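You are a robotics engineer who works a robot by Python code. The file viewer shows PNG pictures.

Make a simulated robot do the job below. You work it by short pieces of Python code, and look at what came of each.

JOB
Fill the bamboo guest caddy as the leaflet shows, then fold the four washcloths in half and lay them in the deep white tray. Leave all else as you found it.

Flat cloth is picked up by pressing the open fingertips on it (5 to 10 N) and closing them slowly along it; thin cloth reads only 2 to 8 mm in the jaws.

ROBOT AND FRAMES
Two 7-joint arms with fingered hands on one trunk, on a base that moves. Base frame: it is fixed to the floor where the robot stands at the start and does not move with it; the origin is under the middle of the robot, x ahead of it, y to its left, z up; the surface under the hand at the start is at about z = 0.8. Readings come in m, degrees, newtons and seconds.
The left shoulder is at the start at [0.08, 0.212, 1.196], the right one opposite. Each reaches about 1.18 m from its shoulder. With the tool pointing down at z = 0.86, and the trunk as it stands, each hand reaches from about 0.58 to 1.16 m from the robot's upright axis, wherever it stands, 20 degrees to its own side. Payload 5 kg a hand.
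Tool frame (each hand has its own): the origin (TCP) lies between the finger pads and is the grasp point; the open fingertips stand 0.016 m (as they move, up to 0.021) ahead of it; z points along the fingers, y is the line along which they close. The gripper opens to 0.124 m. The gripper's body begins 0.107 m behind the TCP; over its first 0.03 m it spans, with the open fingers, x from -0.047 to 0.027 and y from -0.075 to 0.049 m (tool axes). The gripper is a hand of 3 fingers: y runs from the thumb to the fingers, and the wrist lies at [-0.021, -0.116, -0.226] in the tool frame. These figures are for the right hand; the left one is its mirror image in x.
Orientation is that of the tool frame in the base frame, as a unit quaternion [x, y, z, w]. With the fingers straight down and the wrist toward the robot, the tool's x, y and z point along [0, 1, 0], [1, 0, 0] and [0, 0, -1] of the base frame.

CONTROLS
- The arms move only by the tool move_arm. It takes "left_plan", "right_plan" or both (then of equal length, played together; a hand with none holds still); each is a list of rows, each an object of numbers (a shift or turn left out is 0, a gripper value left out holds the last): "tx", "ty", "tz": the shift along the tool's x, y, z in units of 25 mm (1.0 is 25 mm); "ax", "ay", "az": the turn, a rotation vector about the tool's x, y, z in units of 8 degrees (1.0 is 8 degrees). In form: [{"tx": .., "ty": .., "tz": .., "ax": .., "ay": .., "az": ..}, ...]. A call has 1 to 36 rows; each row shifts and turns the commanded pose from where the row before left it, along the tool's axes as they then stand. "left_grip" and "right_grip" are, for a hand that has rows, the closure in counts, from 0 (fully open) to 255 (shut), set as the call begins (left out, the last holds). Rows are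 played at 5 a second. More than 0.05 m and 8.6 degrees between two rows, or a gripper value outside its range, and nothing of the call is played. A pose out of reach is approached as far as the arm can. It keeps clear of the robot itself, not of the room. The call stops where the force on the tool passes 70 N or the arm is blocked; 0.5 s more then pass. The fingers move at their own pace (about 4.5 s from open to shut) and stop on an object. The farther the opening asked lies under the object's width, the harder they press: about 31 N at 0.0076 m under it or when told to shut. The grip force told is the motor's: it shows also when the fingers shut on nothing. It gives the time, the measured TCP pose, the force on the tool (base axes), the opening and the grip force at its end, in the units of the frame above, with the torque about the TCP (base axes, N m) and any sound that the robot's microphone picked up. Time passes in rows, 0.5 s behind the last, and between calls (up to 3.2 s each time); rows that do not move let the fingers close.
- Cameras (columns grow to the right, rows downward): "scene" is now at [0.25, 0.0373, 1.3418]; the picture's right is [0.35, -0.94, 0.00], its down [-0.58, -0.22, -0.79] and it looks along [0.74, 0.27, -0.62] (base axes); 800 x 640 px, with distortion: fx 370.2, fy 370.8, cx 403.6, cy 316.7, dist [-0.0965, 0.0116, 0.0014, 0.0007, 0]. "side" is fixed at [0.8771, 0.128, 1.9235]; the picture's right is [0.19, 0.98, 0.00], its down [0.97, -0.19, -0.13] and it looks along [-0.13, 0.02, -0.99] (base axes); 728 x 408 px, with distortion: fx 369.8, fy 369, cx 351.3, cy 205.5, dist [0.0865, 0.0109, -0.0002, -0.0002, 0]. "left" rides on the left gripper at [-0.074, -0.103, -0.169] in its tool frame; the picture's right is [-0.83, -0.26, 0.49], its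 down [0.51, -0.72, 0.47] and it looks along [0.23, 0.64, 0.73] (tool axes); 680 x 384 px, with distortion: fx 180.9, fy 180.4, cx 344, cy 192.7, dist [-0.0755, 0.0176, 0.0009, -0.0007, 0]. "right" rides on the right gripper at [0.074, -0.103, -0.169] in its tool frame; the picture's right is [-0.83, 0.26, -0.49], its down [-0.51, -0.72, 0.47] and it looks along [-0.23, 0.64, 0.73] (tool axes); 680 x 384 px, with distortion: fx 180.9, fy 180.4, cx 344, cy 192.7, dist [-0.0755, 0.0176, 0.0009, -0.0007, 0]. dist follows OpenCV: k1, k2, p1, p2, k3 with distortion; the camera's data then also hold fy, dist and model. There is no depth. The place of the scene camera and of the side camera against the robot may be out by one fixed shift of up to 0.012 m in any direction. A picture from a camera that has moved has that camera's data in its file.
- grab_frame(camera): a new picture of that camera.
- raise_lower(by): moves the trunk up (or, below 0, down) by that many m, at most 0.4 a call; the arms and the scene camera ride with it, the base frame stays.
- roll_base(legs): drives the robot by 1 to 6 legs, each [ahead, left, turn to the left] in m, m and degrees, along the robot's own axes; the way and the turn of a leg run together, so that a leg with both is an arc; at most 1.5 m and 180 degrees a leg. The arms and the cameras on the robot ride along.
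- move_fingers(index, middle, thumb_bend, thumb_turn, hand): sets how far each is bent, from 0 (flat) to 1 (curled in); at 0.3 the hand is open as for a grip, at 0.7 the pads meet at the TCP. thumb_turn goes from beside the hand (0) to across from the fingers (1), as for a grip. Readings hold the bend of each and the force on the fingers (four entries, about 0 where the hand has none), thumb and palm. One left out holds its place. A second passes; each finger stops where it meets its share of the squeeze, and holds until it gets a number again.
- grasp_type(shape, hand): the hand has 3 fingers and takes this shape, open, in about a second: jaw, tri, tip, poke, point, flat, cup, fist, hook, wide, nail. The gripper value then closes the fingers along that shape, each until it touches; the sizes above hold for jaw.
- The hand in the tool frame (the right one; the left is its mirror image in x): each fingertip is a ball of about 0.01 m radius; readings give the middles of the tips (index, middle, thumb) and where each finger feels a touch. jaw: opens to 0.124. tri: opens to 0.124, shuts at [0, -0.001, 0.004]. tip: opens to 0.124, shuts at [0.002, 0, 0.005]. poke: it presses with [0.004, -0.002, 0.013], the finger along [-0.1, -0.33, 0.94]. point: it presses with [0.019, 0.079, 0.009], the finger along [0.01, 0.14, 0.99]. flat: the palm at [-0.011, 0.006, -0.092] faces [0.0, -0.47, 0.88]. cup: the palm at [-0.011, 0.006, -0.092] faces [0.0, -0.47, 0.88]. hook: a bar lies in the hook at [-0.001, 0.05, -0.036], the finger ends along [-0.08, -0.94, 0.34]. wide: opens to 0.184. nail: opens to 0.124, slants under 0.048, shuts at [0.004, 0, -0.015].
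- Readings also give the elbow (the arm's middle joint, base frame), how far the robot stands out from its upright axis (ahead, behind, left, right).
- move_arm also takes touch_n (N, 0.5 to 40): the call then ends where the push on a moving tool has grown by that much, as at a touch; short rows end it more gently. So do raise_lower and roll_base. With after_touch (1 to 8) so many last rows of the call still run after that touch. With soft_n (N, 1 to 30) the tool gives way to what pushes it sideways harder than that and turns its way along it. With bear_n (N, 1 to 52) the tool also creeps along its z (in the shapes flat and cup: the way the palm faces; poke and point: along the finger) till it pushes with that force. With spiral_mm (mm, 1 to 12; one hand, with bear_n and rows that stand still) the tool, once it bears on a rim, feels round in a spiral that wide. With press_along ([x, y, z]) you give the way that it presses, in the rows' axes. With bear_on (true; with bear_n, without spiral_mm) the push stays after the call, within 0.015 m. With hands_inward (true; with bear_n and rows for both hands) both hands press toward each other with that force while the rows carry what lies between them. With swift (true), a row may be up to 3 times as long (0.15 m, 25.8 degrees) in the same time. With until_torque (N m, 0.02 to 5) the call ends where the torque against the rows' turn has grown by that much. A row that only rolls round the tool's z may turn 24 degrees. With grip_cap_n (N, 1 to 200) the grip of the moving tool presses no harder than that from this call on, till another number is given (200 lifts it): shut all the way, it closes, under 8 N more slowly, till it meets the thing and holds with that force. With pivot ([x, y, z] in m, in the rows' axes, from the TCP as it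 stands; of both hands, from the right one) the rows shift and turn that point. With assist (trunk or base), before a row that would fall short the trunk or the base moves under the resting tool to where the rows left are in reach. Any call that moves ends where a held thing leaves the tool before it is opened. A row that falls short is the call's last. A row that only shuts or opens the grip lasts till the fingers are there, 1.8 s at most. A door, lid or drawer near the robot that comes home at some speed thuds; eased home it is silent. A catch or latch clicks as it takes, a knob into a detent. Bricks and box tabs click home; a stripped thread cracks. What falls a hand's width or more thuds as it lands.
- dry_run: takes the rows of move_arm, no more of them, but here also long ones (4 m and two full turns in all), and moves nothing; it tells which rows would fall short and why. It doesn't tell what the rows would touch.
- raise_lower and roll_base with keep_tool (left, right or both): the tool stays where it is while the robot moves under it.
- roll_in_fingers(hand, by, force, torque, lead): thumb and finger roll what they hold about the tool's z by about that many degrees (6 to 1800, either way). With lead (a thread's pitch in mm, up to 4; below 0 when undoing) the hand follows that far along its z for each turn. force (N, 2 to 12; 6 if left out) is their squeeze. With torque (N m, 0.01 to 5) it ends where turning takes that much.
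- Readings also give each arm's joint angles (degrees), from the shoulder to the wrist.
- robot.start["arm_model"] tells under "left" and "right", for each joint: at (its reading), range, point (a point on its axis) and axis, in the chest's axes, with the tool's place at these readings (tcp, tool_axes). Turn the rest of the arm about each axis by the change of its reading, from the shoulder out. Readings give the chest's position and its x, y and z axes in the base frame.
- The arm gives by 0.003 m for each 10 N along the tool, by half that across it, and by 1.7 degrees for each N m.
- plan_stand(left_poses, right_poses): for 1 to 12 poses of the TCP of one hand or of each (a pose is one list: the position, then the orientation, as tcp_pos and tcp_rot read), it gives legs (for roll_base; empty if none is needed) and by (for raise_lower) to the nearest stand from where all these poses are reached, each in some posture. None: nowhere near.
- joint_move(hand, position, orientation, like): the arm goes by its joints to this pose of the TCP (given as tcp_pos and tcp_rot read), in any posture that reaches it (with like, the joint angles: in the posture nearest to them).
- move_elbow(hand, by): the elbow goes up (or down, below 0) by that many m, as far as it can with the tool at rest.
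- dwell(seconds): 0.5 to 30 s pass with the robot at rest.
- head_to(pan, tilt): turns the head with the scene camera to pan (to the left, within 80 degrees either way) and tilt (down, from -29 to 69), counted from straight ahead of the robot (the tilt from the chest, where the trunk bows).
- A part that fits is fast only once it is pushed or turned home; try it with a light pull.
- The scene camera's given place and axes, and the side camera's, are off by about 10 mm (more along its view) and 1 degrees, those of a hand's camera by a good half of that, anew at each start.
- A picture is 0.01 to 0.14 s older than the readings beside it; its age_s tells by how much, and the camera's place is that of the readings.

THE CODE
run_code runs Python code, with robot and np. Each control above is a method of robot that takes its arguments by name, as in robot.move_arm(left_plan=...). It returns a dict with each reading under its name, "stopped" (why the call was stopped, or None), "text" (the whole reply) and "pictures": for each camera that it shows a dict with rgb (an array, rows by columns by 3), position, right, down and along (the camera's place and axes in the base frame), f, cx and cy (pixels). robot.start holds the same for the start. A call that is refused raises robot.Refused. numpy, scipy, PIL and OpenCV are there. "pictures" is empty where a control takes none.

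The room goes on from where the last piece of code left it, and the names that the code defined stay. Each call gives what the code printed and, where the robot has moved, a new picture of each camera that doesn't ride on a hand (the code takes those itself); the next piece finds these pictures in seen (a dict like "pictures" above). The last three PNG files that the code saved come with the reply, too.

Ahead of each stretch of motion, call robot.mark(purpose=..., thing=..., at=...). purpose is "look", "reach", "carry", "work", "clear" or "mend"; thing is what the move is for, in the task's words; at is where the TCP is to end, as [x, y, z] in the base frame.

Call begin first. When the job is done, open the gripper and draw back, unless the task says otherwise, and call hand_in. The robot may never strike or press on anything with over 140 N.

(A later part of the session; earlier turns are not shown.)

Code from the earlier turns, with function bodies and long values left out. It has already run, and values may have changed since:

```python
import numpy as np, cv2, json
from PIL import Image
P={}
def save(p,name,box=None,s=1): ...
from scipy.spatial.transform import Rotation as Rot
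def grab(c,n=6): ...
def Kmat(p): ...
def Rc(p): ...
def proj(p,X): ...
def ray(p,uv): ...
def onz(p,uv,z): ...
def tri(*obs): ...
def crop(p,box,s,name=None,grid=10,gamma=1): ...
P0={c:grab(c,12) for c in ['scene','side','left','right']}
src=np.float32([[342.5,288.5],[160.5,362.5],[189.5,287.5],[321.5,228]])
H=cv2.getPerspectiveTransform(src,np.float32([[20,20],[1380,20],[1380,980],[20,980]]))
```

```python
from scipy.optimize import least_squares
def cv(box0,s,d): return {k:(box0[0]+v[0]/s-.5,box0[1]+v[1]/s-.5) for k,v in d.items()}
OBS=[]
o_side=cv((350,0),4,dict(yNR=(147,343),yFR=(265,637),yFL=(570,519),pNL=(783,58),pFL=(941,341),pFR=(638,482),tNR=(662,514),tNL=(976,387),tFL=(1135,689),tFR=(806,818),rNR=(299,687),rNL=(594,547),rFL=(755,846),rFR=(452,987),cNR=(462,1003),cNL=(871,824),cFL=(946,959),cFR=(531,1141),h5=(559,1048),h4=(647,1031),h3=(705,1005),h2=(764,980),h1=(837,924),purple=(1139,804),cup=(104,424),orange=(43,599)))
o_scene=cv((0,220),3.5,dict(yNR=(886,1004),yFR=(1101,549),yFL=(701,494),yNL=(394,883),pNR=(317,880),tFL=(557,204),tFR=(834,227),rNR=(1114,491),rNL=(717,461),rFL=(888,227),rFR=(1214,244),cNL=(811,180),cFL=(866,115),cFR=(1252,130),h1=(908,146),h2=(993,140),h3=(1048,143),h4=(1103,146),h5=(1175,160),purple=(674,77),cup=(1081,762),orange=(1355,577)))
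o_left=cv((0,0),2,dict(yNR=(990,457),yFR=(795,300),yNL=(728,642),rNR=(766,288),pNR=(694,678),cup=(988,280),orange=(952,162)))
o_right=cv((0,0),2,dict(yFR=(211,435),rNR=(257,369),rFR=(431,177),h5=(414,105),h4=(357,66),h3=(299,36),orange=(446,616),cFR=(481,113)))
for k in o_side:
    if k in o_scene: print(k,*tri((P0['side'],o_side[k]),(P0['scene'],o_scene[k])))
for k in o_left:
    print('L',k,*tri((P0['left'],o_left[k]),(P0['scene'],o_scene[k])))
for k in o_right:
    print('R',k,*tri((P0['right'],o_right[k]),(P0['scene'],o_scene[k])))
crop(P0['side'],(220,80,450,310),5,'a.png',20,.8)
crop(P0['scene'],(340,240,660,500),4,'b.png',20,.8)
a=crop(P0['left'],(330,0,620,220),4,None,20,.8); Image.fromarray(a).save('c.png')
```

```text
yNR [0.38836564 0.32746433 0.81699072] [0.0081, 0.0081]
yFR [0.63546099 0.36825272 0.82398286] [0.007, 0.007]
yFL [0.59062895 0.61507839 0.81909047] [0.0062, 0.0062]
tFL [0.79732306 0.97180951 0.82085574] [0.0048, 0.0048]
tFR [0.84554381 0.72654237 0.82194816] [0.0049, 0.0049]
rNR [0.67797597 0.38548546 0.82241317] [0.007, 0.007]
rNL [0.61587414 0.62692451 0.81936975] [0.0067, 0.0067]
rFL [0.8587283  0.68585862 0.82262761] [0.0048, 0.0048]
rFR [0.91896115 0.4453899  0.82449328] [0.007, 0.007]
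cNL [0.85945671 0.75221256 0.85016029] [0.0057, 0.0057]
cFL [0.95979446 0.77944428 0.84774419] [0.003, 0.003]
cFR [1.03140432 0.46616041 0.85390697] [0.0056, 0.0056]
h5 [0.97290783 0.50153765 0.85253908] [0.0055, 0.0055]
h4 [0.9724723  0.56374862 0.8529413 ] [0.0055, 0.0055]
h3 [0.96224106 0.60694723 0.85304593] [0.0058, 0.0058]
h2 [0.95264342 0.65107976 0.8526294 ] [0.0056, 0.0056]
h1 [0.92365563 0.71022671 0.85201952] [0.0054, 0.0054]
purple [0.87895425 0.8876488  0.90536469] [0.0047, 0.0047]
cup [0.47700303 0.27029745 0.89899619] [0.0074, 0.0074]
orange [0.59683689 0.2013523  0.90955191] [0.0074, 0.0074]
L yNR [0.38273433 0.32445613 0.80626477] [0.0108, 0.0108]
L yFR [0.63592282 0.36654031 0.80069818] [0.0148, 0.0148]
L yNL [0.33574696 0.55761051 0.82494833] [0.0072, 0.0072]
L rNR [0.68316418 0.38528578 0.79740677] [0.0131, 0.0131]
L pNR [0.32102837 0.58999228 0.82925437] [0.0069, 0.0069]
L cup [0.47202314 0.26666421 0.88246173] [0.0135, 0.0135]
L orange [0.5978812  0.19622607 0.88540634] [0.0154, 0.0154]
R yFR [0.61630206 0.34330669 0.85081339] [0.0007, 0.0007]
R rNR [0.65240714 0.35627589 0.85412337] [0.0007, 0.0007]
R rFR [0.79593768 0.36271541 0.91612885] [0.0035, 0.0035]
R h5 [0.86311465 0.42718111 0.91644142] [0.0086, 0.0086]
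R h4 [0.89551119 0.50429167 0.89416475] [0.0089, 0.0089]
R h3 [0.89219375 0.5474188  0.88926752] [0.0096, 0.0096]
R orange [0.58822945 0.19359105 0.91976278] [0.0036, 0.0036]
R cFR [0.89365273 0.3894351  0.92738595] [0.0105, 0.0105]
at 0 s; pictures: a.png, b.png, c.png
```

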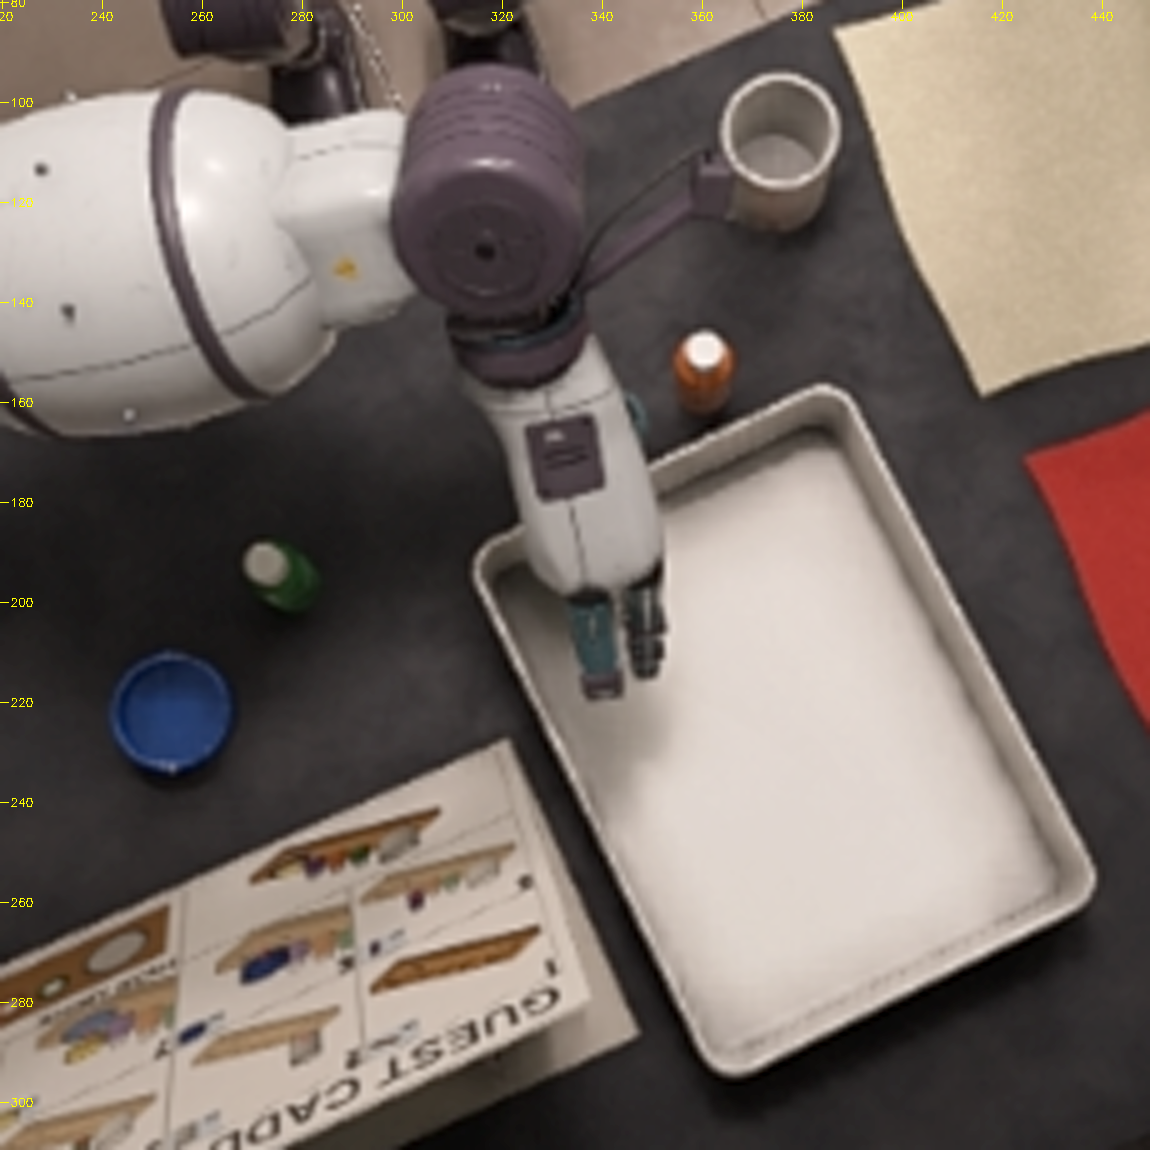

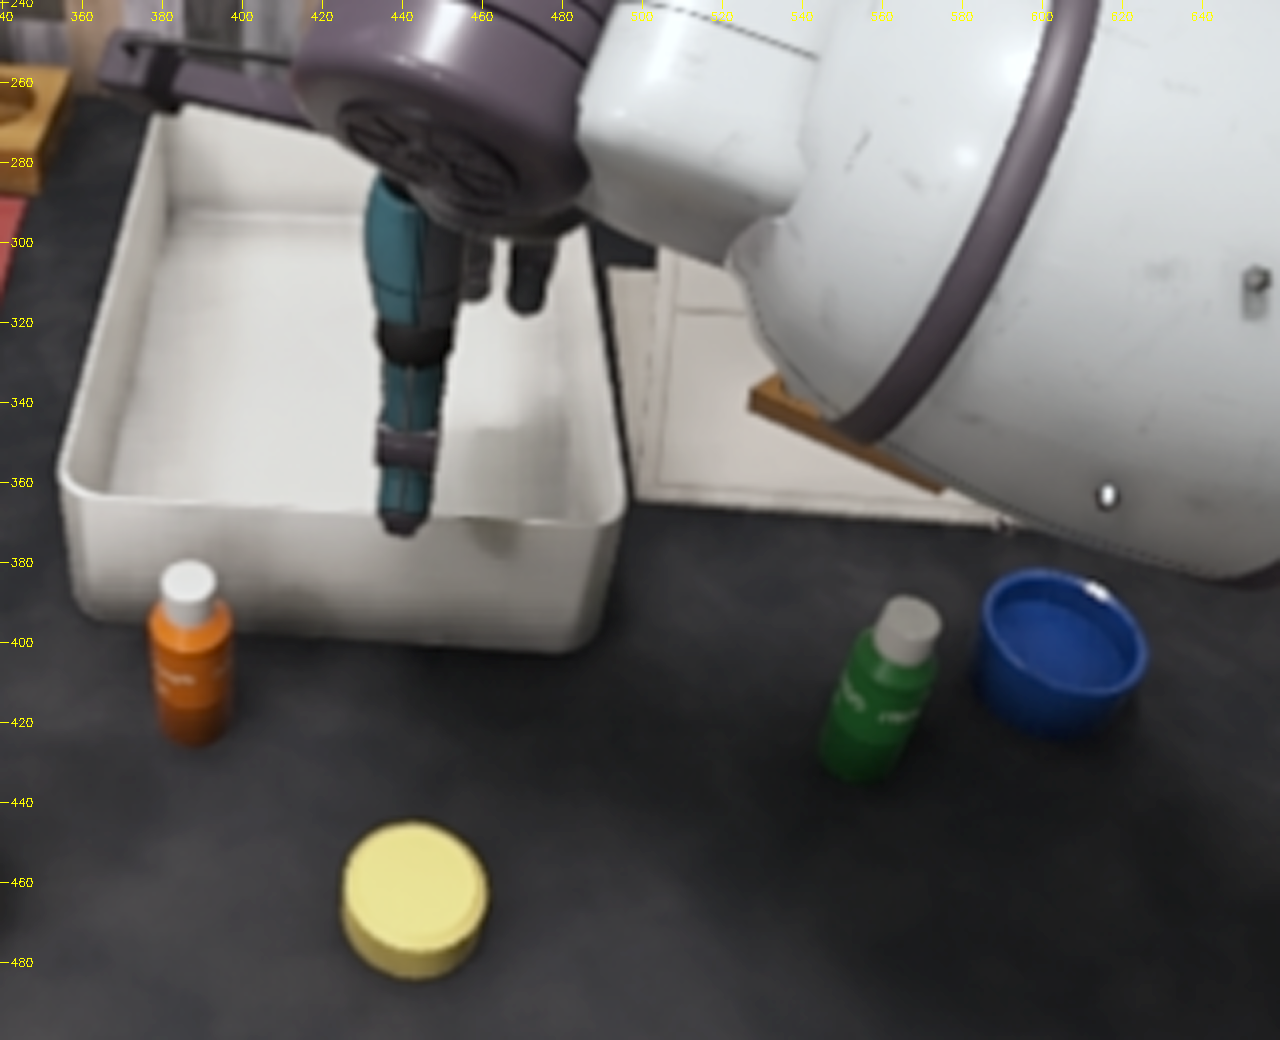

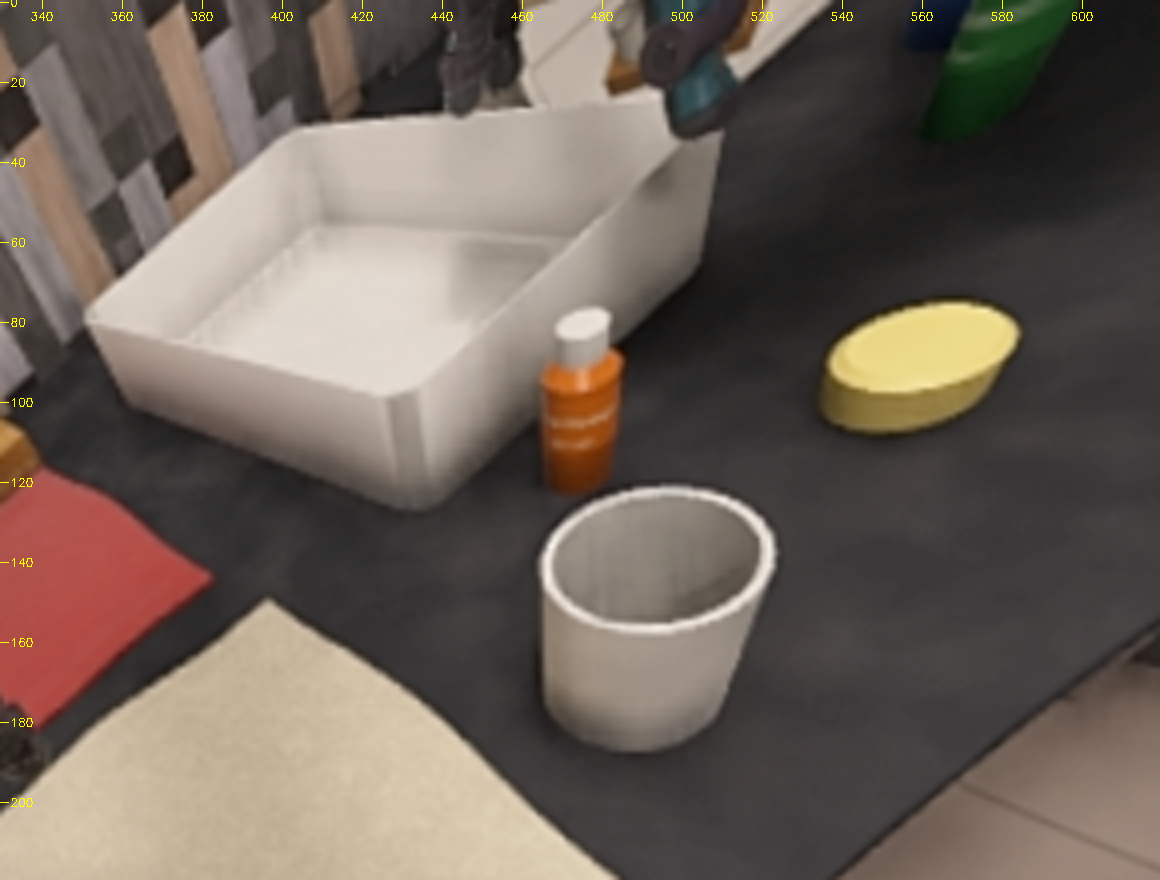

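```python
o_side.update(cv((220,80),5,dict(green=(264,562),dish=(172,711),lfBL=(510,739),lfBB=(641,1032))))
o_scene.update(cv((340,240),4,dict(green=(912,620),dish=(1063,633),soap=(415,886),lfBL=(637,501))))
o_left.update(cv((330,0),4,dict(soap=(924,346),cup=(659,559),orange=(584,322),yFR=(268,598),rNR=(214,578))))
o_right.update(cv((0,0),2,dict(green=(873,623))))
OBS=[(c,P0[c],k,uv,.5) for c,o in dict(side=o_side,scene=o_scene,left=o_left,right=o_right).items() for k,uv in o.items()]
def pose(r,h): return np.array(r[h+'_tcp_pos']),Rot.from_quat(r[h+'_tcp_rot']).as_matrix()
def tips(r,h):
    p,R=pose(r,h); return p+np.array(r[h+'_fingertips'])@R.T
tl,tr=tips(robot.start,'left'),tips(robot.start,'right')
KNOWN=[('scene',P0['scene'],tr[2],(440.7,366.0),2.5),('scene',P0['scene'],tr[1],(471.2,313),2.5),('scene',P0['scene'],tr[0],(457.5,309.5),2.5),
 ('scene',P0['scene'],tl[2],(91,427),3),('scene',P0['scene'],tl[0],(178,355.5),3),('side',P0['side'],tl[0],(459.3,85),1.5),('side',P0['side'],tr[0],(348.5,211),1.5)]
CAMS=['scene','side','left','right']
CAL={c:np.zeros(6) for c in CAMS}
def fix(c,p,e=None):
    e=CAL[c] if e is None else e
    q=dict(p); R=Rc(p); q['position']=p['position']+R.T@e[:3]
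    R2=Rot.from_rotvec(e[3:]).as_matrix().T@R
    q['right'],q['down'],q['along']=R2; return q
GROUP={}
for k in list(o_side)+list(o_scene):
    if (k[0] in 'yptr' and len(k)==3) : GROUP[k]='cloth'
    if k[0]=='h' or (k[0]=='c' and k[1] in 'NF'): GROUP[k]='caddy'
    if k in('purple','orange','green'): GROUP[k]='bottle'
def bundle(OBS,KNOWN,zprior=None,verbose=True):
    names=sorted({o[2] for o in OBS if sum(1 for q in OBS if q[2]==o[2])>1 or o[2] in GROUP})
    gs=sorted(set(GROUP.values())); gz0=dict(cloth=.81,caddy=.84,bottle=.9)
    X0=[]
    for k in names:
        ob=[(fix(o[0],o[1]),o[3]) for o in OBS if o[2]==k]
        X0.append(tri(*ob)[0] if len(ob)>1 else onz(ob[0][0],ob[0][1],gz0[GROUP[k]]))
    x0=np.r_[np.concatenate([CAL[c] for c in CAMS]),[gz0[g] for g in gs],np.ravel(X0)]
    sig=dict(scene=[.01,.01,.013]+[.012]*3,side=[.01,.01,.013]+[.012]*3,left=[.004,.004,.005]+[.008]*3,right=[.004,.004,.005]+[.008]*3)
    byp={}
    for o in OBS:
        if o[2] in names: byp.setdefault(id(o[1]),[]).append(o)
    def res(x,show=False):
        E={c:x[6*i:6*i+6] for i,c in enumerate(CAMS)}; gz=dict(zip(gs,x[24:24+len(gs)])); X=dict(zip(names,x[24+len(gs):].reshape(-1,3)))
        r=[E[c]/sig[c] for c in CAMS]
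        for os_ in byp.values():
            c,p=os_[0][:2]; d=proj(fix(c,p,E[c]),[X[o[2]] for o in os_])-np.array([o[3] for o in os_])
            r.append((d/np.array([o[4] for o in os_])[:,None]).ravel())
            if show: print(c,{o[2]:tuple(np.round(dd,1).tolist()) for o,dd in zip(os_,d) if np.abs(dd).max()>1}, 'rms',d.std().round(2))
        for c,p,Y,uv,s in KNOWN:
            d=proj(fix(c,p,E[c]),Y)-uv; r.append(d/s)
            if show: print('known',c,d.round(1))
        r.append([(X[k][2]-gz[GROUP[k]])/(.0015 if GROUP[k]=='cloth' else .0005) for k in names if k in GROUP])
        if zprior:
            r.append([(gz[g]-z)/s for g,(z,s) in zprior.items()])
        return np.concatenate(r)
    s=least_squares(res,x0,loss='soft_l1',x_scale=.01,max_nfev=40)
    x=s.x
    if verbose: res(x,True)
    for i,c in enumerate(CAMS): CAL[c]=x[6*i:6*i+6]
    return dict(zip(names,x[24+len(gs):].reshape(-1,3))),dict(zip(gs,x[24:24+len(gs)]))
np.set_printoptions(precision=4,suppress=True,linewidth=160)
X,gz=bundle(OBS,KNOWN)
print(gz)
for c in CAMS: print(c,CAL[c][:3],np.degrees(CAL[c][3:]))
for k in X: print(k,X[k])
```

```text
side {} rms 0.19
scene {} rms 0.19
left {} rms 0.21
right {} rms 0.17
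known scene [-0.3 -0.9]
known scene [ 0.2 -0.7]
known scene [0.1 0.1]
known scene [ 0.4 -0.1]
known scene [1.4 0.9]
known side [0.2 0.4]
known side [-0.  -0.1]
{'bottle': np.float64(0.8903623844016921), 'caddy': np.float64(0.8328307462069346), 'cloth': np.float64(0.8049088944745104)}
scene [-0.0001  0.0155  0.0038] [-0.0795 -0.4102 -0.0009]
side [-0.0028 -0.0021  0.0007] [-0.372  -0.4688 -0.6451]
left [-0.0023 -0.0047 -0.0014] [ 0.2593 -0.0966 -1.4607]
right [-0.0003 -0.0005  0.0086] [-0.3541  0.3273  0.7527]
cFL [0.9516 0.7799 0.8327]
cFR [1.0305 0.4692 0.8328]
cNL [0.852  0.7533 0.8328]
cNR [0.9277 0.4431 0.8328]
cup [0.4692 0.2628 0.8848]
dish [ 0.7363 -0.1472  0.8351]
green [ 0.6686 -0.0704  0.8903]
h1 [0.9179 0.713  0.8329]
h2 [0.9482 0.6542 0.8329]
h3 [0.9587 0.6096 0.8328]
h4 [0.9699 0.5664 0.8329]
h5 [0.9697 0.5043 0.8328]
lfBL [0.7857 0.0417 0.803 ]
orange [0.5924 0.1964 0.8905]
pFL [0.5001 0.9046 0.8049]
pFR [0.5629 0.6658 0.8049]
pNL [0.2556 0.8403 0.8049]
pNR [0.3184 0.601  0.8045]
purple [0.8697 0.8883 0.8903]
rFL [0.8518 0.6866 0.805 ]
rFR [0.9165 0.446  0.8048]
rNL [0.607  0.6223 0.8048]
rNR [0.6723 0.3824 0.8041]
soap [0.5346 0.0847 0.8279]
tFL [0.7866 0.971  0.8054]
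tFR [0.8379 0.7269 0.8049]
tNL [0.5404 0.9206 0.8049]
tNR [0.591  0.6778 0.8049]
yFL [0.5816 0.61   0.8049]
yFR [0.6291 0.3646 0.8058]
yNL [0.3338 0.5636 0.8048]
yNR [0.3814 0.3187 0.805 ]
at 0 s; pictures: none, as the robot has not moved
```

```python
from scipy.ndimage import map_coordinates
F0={c:fix(c,P0[c]) for c in CAMS}
def topdown(p,z,x0,x1,y0,y1,res=.001,name=None,grid=.05,gamma=.8):
    xs=np.arange(x1,x0,-res); ys=np.arange(y1,y0,-res)
    G=np.stack([*np.meshgrid(xs,ys,indexing='ij'),np.full((len(xs),len(ys)),z)],-1)
    uv=proj(p,G).astype(np.float32)
    im=cv2.remap(p['rgb'],uv[...,0],uv[...,1],cv2.INTER_CUBIC)
    im=np.ascontiguousarray((255*(im/255.)**gamma).astype(np.uint8))
    if grid:
        ov=im.copy()
        for x in np.arange(np.ceil(x0/grid)*grid,x1,grid):
            v=int(round((x1-x)/res)); cv2.line(ov,(0,v),(im.shape[1],v),(0,255,255),1); cv2.putText(im,'%.2f'%x,(2,v-2),0,.4,(255,255,0),1)
        for y in np.arange(np.ceil(y0/grid)*grid,y1,grid):
            u=int(round((y1-y)/res)); cv2.line(ov,(u,0),(u,im.shape[0]),(0,255,255),1); cv2.putText(im,'%.2f'%y,(u+2,12),0,.4,(255,255,0),1)
        im=cv2.addWeighted(im,.8,ov,.2,0)
    if name: Image.fromarray(im).save(name)
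    return im
def circfit(p,c,z,r0,dr=.005,sign=0,angs=None):
    c=np.array(c[:2],float); g=p['rgb'].astype(float)
    for it in range(3):
        A=np.radians(np.arange(0,360,6) if angs is None else angs); rs=np.linspace(r0-dr,r0+dr,41)
        pts=np.stack([c[0]+np.outer(np.cos(A),rs),c[1]+np.outer(np.sin(A),rs),np.full((len(A),len(rs)),z)],-1)
        uv=proj(p,pts); V=np.stack([map_coordinates(g[...,k],[uv[...,1],uv[...,0]],order=3) for k in range(3)],-1)
        D=np.gradient(V,axis=1); D=np.linalg.norm(D,axis=-1) if sign==0 else sign*D.sum(-1)
        j=D.argmax(1); E=pts[np.arange(len(A)),j,:2]
        s=least_squares(lambda x:np.linalg.norm(E-x[:2],axis=1)-x[2],[*c,r0],loss='soft_l1',f_scale=.0005)
        c=s.x[:2]; r0=s.x[2]
    return c,round(2*r0,4),round(float(np.std(s.fun)),4)
for k,r in dict(h1=.037,h2=.017,h3=.017,h4=.017,h5=.037).items():
    print(k,[circfit(F0[c],X[k],.8328,r,sign=1) for c in (['side','scene']+(['right'] if k in('h3','h4','h5') else []))])
print('cup',[circfit(F0[c],X['cup'],.8848,.033,sign=-1) for c in ['side','scene','left']])
print('dish',[circfit(F0[c],X['dish'],.835,.036) for c in ['side','scene']])
print('soap',[circfit(F0[c],X['soap'],.828,.027,sign=-1) for c in ['left','scene']])
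print('orange body',[circfit(F0[c],X['orange'],.865,.016,dr=.003,sign=-1) for c in ['right']])
print('orange cap',[circfit(F0[c],X['orange'],.890,.010,dr=.003,sign=-1) for c in ['right','scene']])
topdown(F0['side'],.803,.1,1.3,-.5,1.15,.0012,'a.png',.1)
topdown(F0['side'],.875,.55,1.1,-.05,.45,.0005,'b.png',.05)
topdown(F0['right'],.875,.55,1.1,-.05,.45,.0005,'c.png',.05)
```

```text
h1 [(array([0.9188, 0.7133]), np.float64(0.0698), 0.0005), (array([0.9192, 0.7127]), np.float64(0.0686), 0.0007)]
h2 [(array([0.9486, 0.6541]), np.float64(0.0336), 0.0003), (array([0.9486, 0.6536]), np.float64(0.0327), 0.0005)]
h3 [(array([0.9594, 0.6107]), np.float64(0.0339), 0.0002), (array([0.9588, 0.6098]), np.float64(0.0332), 0.0004), (array([0.96  , 0.6088]), np.float64(0.0341), 0.0008)]
h4 [(array([0.9703, 0.5671]), np.float64(0.0338), 0.0002), (array([0.9694, 0.5663]), np.float64(0.0327), 0.0003), (array([0.9712, 0.5657]), np.float64(0.0339), 0.0008)]
h5 [(array([0.9707, 0.5035]), np.float64(0.0708), 0.0004), (array([0.9705, 0.5033]), np.float64(0.0694), 0.0006), (array([0.9719, 0.5031]), np.float64(0.0701), 0.0009)]
cup [(array([0.4707, 0.2637]), np.float64(0.0685), 0.0002), (array([0.4708, 0.2642]), np.float64(0.0682), 0.0004), (array([0.4708, 0.2639]), np.float64(0.0683), 0.0003)]
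dish [(array([ 0.7363, -0.1476]), np.float64(0.0681), 0.0015), (array([ 0.7381, -0.1479]), np.float64(0.0681), 0.0018)]
soap [(array([0.5354, 0.0869]), np.float64(0.0527), 0.0009), (array([0.5344, 0.0846]), np.float64(0.0516), 0.0002)]
orange body [(array([0.5926, 0.1959]), np.float64(0.0318), 0.0002)]
orange cap [(array([0.5926, 0.1959]), np.float64(0.0206), 0.0001), (array([0.5923, 0.1966]), np.float64(0.0209), 0.0002)]
at 0 s; pictures: a.png, b.png, c.png
```

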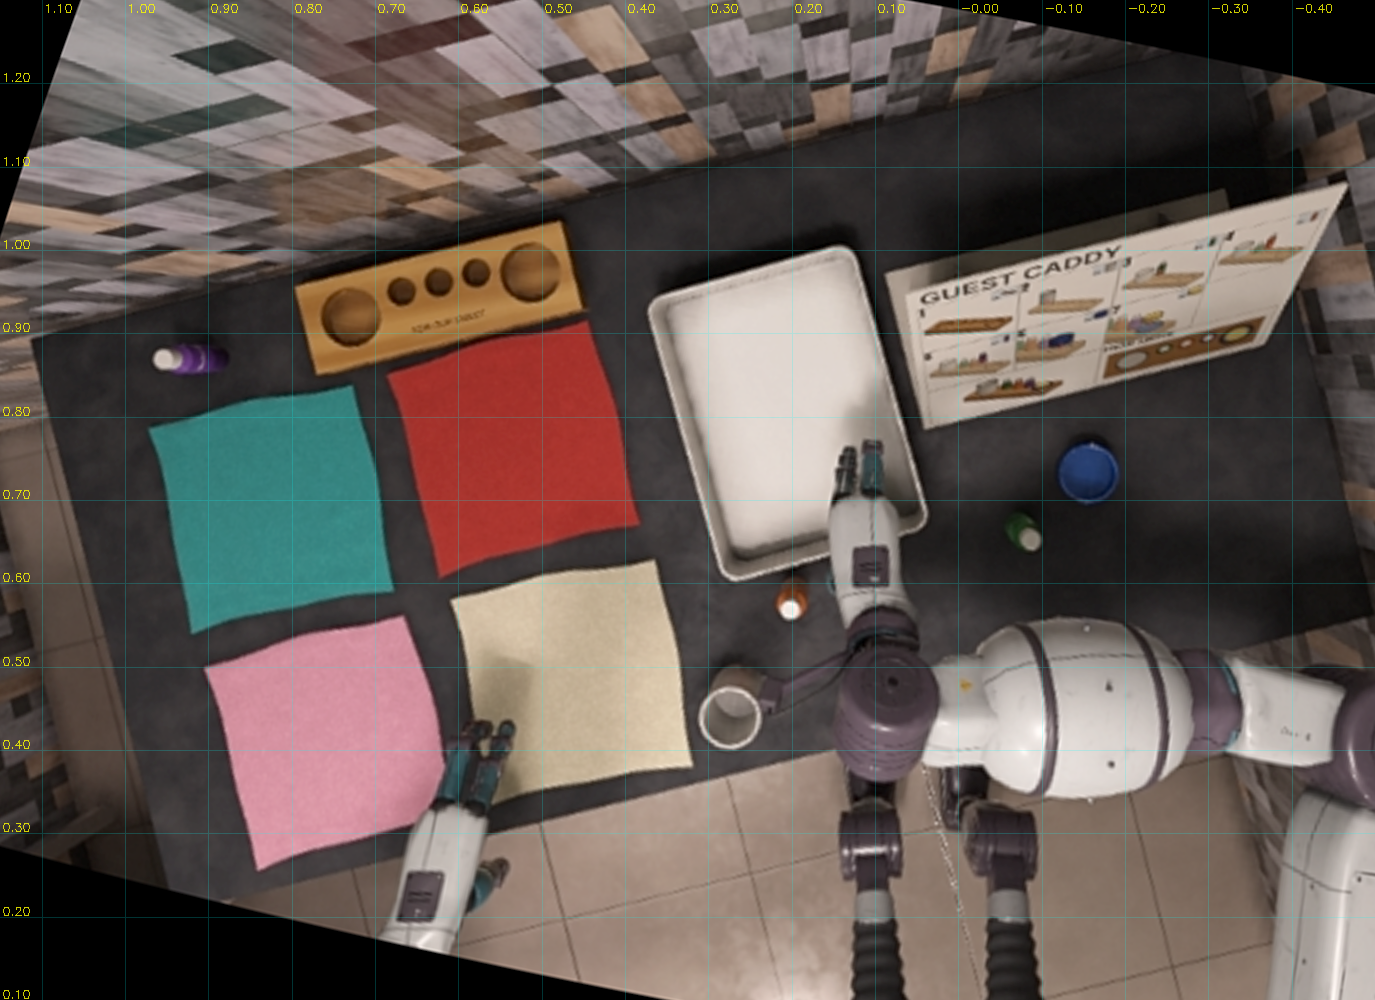

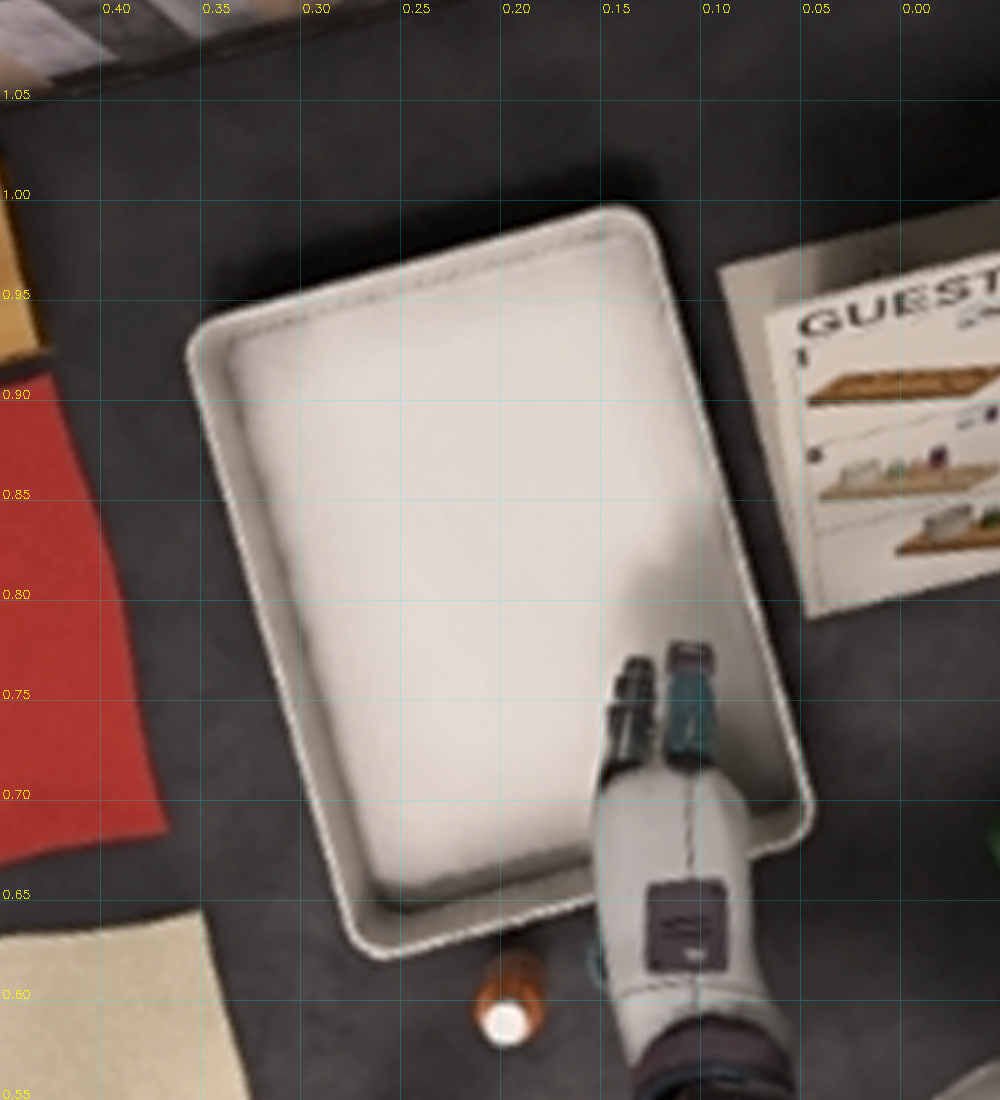

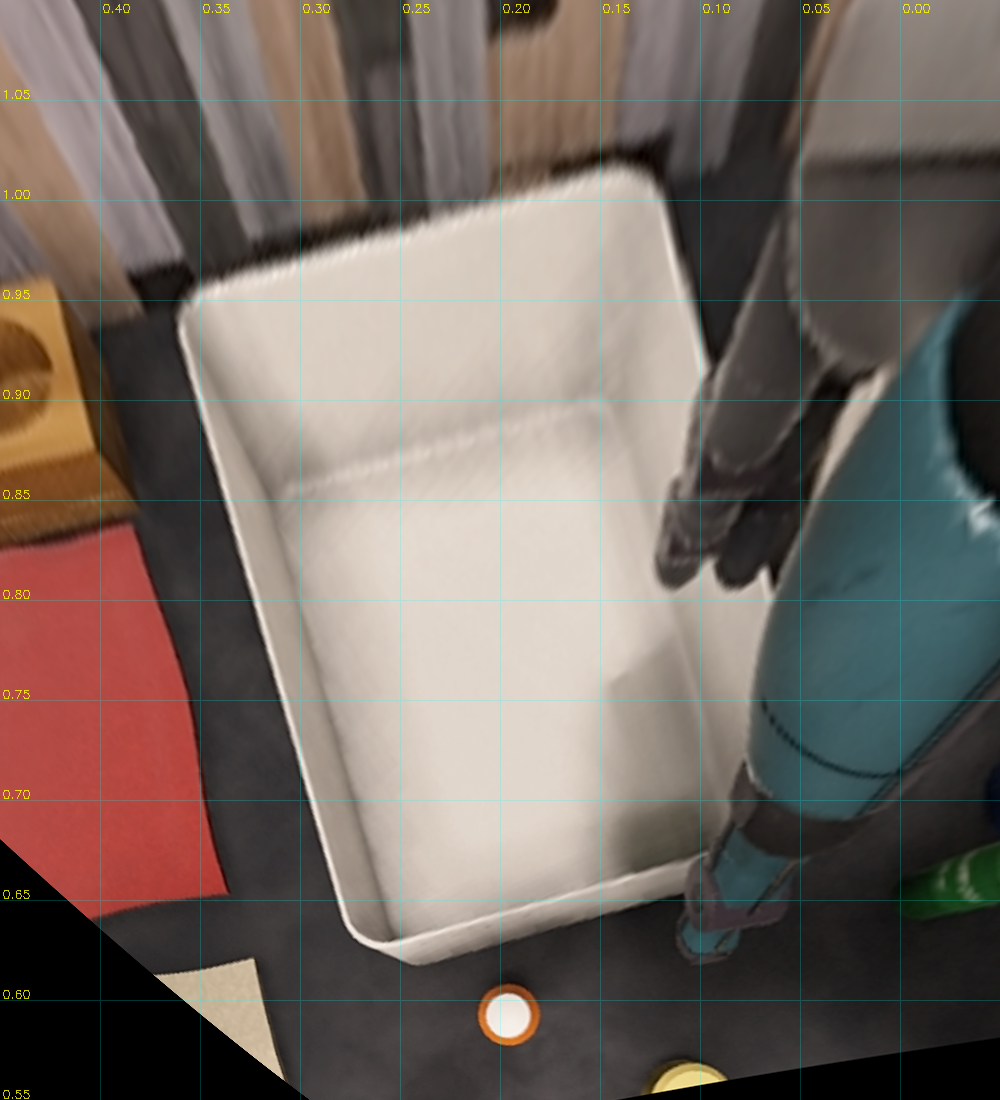

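```python
TH=np.radians(14.3); A_=np.array([np.cos(TH),np.sin(TH),0]); B_=np.array([-np.sin(TH),np.cos(TH),0]); Z_=np.array([0,0,1.])
def W(a,b,z): return np.asarray(a)[...,None]*A_+np.asarray(b)[...,None]*B_+np.asarray(z)[...,None]*Z_
def T(p): p=np.asarray(p); return np.stack([p@A_,p@B_,p[...,2]],-1)
def samp(p,G):
    uv=proj(p,G).astype(np.float32); return cv2.remap(p['rgb'],uv[...,0],uv[...,1],cv2.INTER_CUBIC)
def ncc(a,b):
    a=a.astype(float).mean(-1); b=b.astype(float).mean(-1)
    a=a-cv2.GaussianBlur(a,(0,0),8); b=b-cv2.GaussianBlur(b,(0,0),8); return (a*b).sum()/np.sqrt((a*a).sum()*(b*b).sum())
for (b0,b1,z0,z1) in[(.2,.5,.88,1.1),(.5,.8,.92,1.1),(.2,.6,1.1,1.4)]:
    bb,zz=np.meshgrid(np.arange(b1,b0,-.002),np.arange(z1,z0,-.002)); out=[]
    for a in np.arange(1.1,1.25,.002):
        G=W(np.full_like(bb,a),bb,zz); out.append((ncc(samp(F0['scene'],G),samp(F0['side'],G)),a))
    print(b0,b1,z0,z1,max(out))
for k in X: print(k,T(X[k]))
def top(p,z,a0,a1,b0,b1,res=.001,name=None,grid=.05,gamma=.8):
    aa,bb=np.meshgrid(np.arange(a1,a0,-res),np.arange(b1,b0,-res),indexing='ij')
    im=samp(p,W(aa,bb,np.full_like(aa,z))); im=np.ascontiguousarray((255*(im/255.)**gamma).astype(np.uint8))
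    if grid:
        ov=im.copy()
        for x in np.arange(np.ceil(a0/grid)*grid,a1,grid):
            v=int(round((a1-x)/res)); cv2.line(ov,(0,v),(im.shape[1],v),(0,255,255),1); cv2.putText(im,'%.2f'%x,(2,v-2),0,.4,(255,255,0),1)
        for y in np.arange(np.ceil(b0/grid)*grid,b1,grid):
            u=int(round((b1-y)/res)); cv2.line(ov,(u,0),(u,im.shape[0]),(0,255,255),1); cv2.putText(im,'%.2f'%y,(u+2,12),0,.4,(255,255,0),1)
        im=cv2.addWeighted(im,.8,ov,.2,0)
    if name: Image.fromarray(im).save(name)
    return im
top(F0['side'],.803,.2,1.25,-.75,.95,.0012,'a.png',.1)
Image.fromarray(np.hstack([top(F0[c],.887,.6,1.05,-.16,.16,.0007) for c in ['side','right','scene']])).save('b.png')
def Rdown(yaw,pitch=0,roll=0):
    # yaw from table 'away' direction; pitch>0: fingers tilt forward (about tool x); roll about tool y
    R0=np.array([[0,1,0],[1,0,0],[0,0,-1.]]).T
    return Rot.from_euler('z',TH+np.radians(yaw)).as_matrix()@R0@Rot.from_euler('x',-np.radians(pitch)).as_matrix()@Rot.from_euler('y',np.radians(roll)).as_matrix()
def PQ(p,R): return [*map(float,p),*map(float,Rot.from_matrix(R).as_quat())]
print(Rdown(0,20)[:,2])
Lp=[PQ(W(1.062,.646,.88),Rdown(0)),PQ(W(1.08,.309,.88),Rdown(0)),PQ(W(1.067,.464,.88),Rdown(0)),PQ(W(1.08,.309,.96),Rdown(0))]
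Rp=[PQ(W(1.08,.399,.88),Rdown(0)),PQ(W(1.08,.399,.96),Rdown(0)),PQ(W(.677,-.325,.83),Rdown(0)),PQ(W(.539,-.05,.82),Rdown(0)),PQ(W(.622,.044,.87),Rdown(0))]
print(robot.plan_stand(left_poses=Lp,right_poses=Rp)['text'])
```

```text
0.2 0.5 0.88 1.1 (np.float64(0.9174328531739071), np.float64(1.1500000000000001))
0.5 0.8 0.92 1.1 (np.float64(0.6104665567373161), np.float64(1.1520000000000001))
0.2 0.6 1.1 1.4 (np.float64(0.607776975536226), np.float64(1.1500000000000001))
cFL [1.1147 0.5207 0.8327]
cFR [1.1145 0.2001 0.8328]
cNL [1.0116 0.5195 0.8328]
cNR [1.0084 0.2002 0.8328]
cup [0.5195 0.1388 0.8848]
dish [ 0.6771 -0.3245  0.8351]
green [ 0.6305 -0.2334  0.8903]
h1 [1.0656 0.4642 0.8329]
h2 [1.0804 0.3997 0.8329]
h3 [1.0795 0.3539 0.8328]
h4 [1.0797 0.3093 0.8329]
h5 [1.0642 0.2491 0.8328]
lfBL [ 0.7717 -0.1537  0.803 ]
orange [0.6226 0.044  0.8905]
pFL [0.708  0.7531 0.8049]
pFR [0.7099 0.5062 0.8049]
pNL [0.4552 0.7511 0.8049]
pNR [0.457  0.5037 0.8045]
purple [1.0622 0.646  0.8903]
rFL [0.995  0.4549 0.805 ]
rFR [0.9983 0.2058 0.8048]
rNL [0.7418 0.4531 0.8048]
rNR [0.746  0.2045 0.8041]
soap [ 0.539  -0.05    0.8279]
tFL [1.0021 0.7466 0.8054]
tFR [0.9915 0.4974 0.8049]
tNL [0.751  0.7586 0.8049]
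tNR [0.7401 0.5108 0.8049]
yFL [0.7142 0.4474 0.8049]
yFR [0.6997 0.1979 0.8058]
yNL [0.4627 0.4637 0.8048]
yNR [0.4483 0.2146 0.805 ]
[ 0.3314  0.0845 -0.9397]
legs: [[0.075, 0.525, 0.0]]
by: -0.1
at 0 s; pictures: scene, side, a.png, b.png
```

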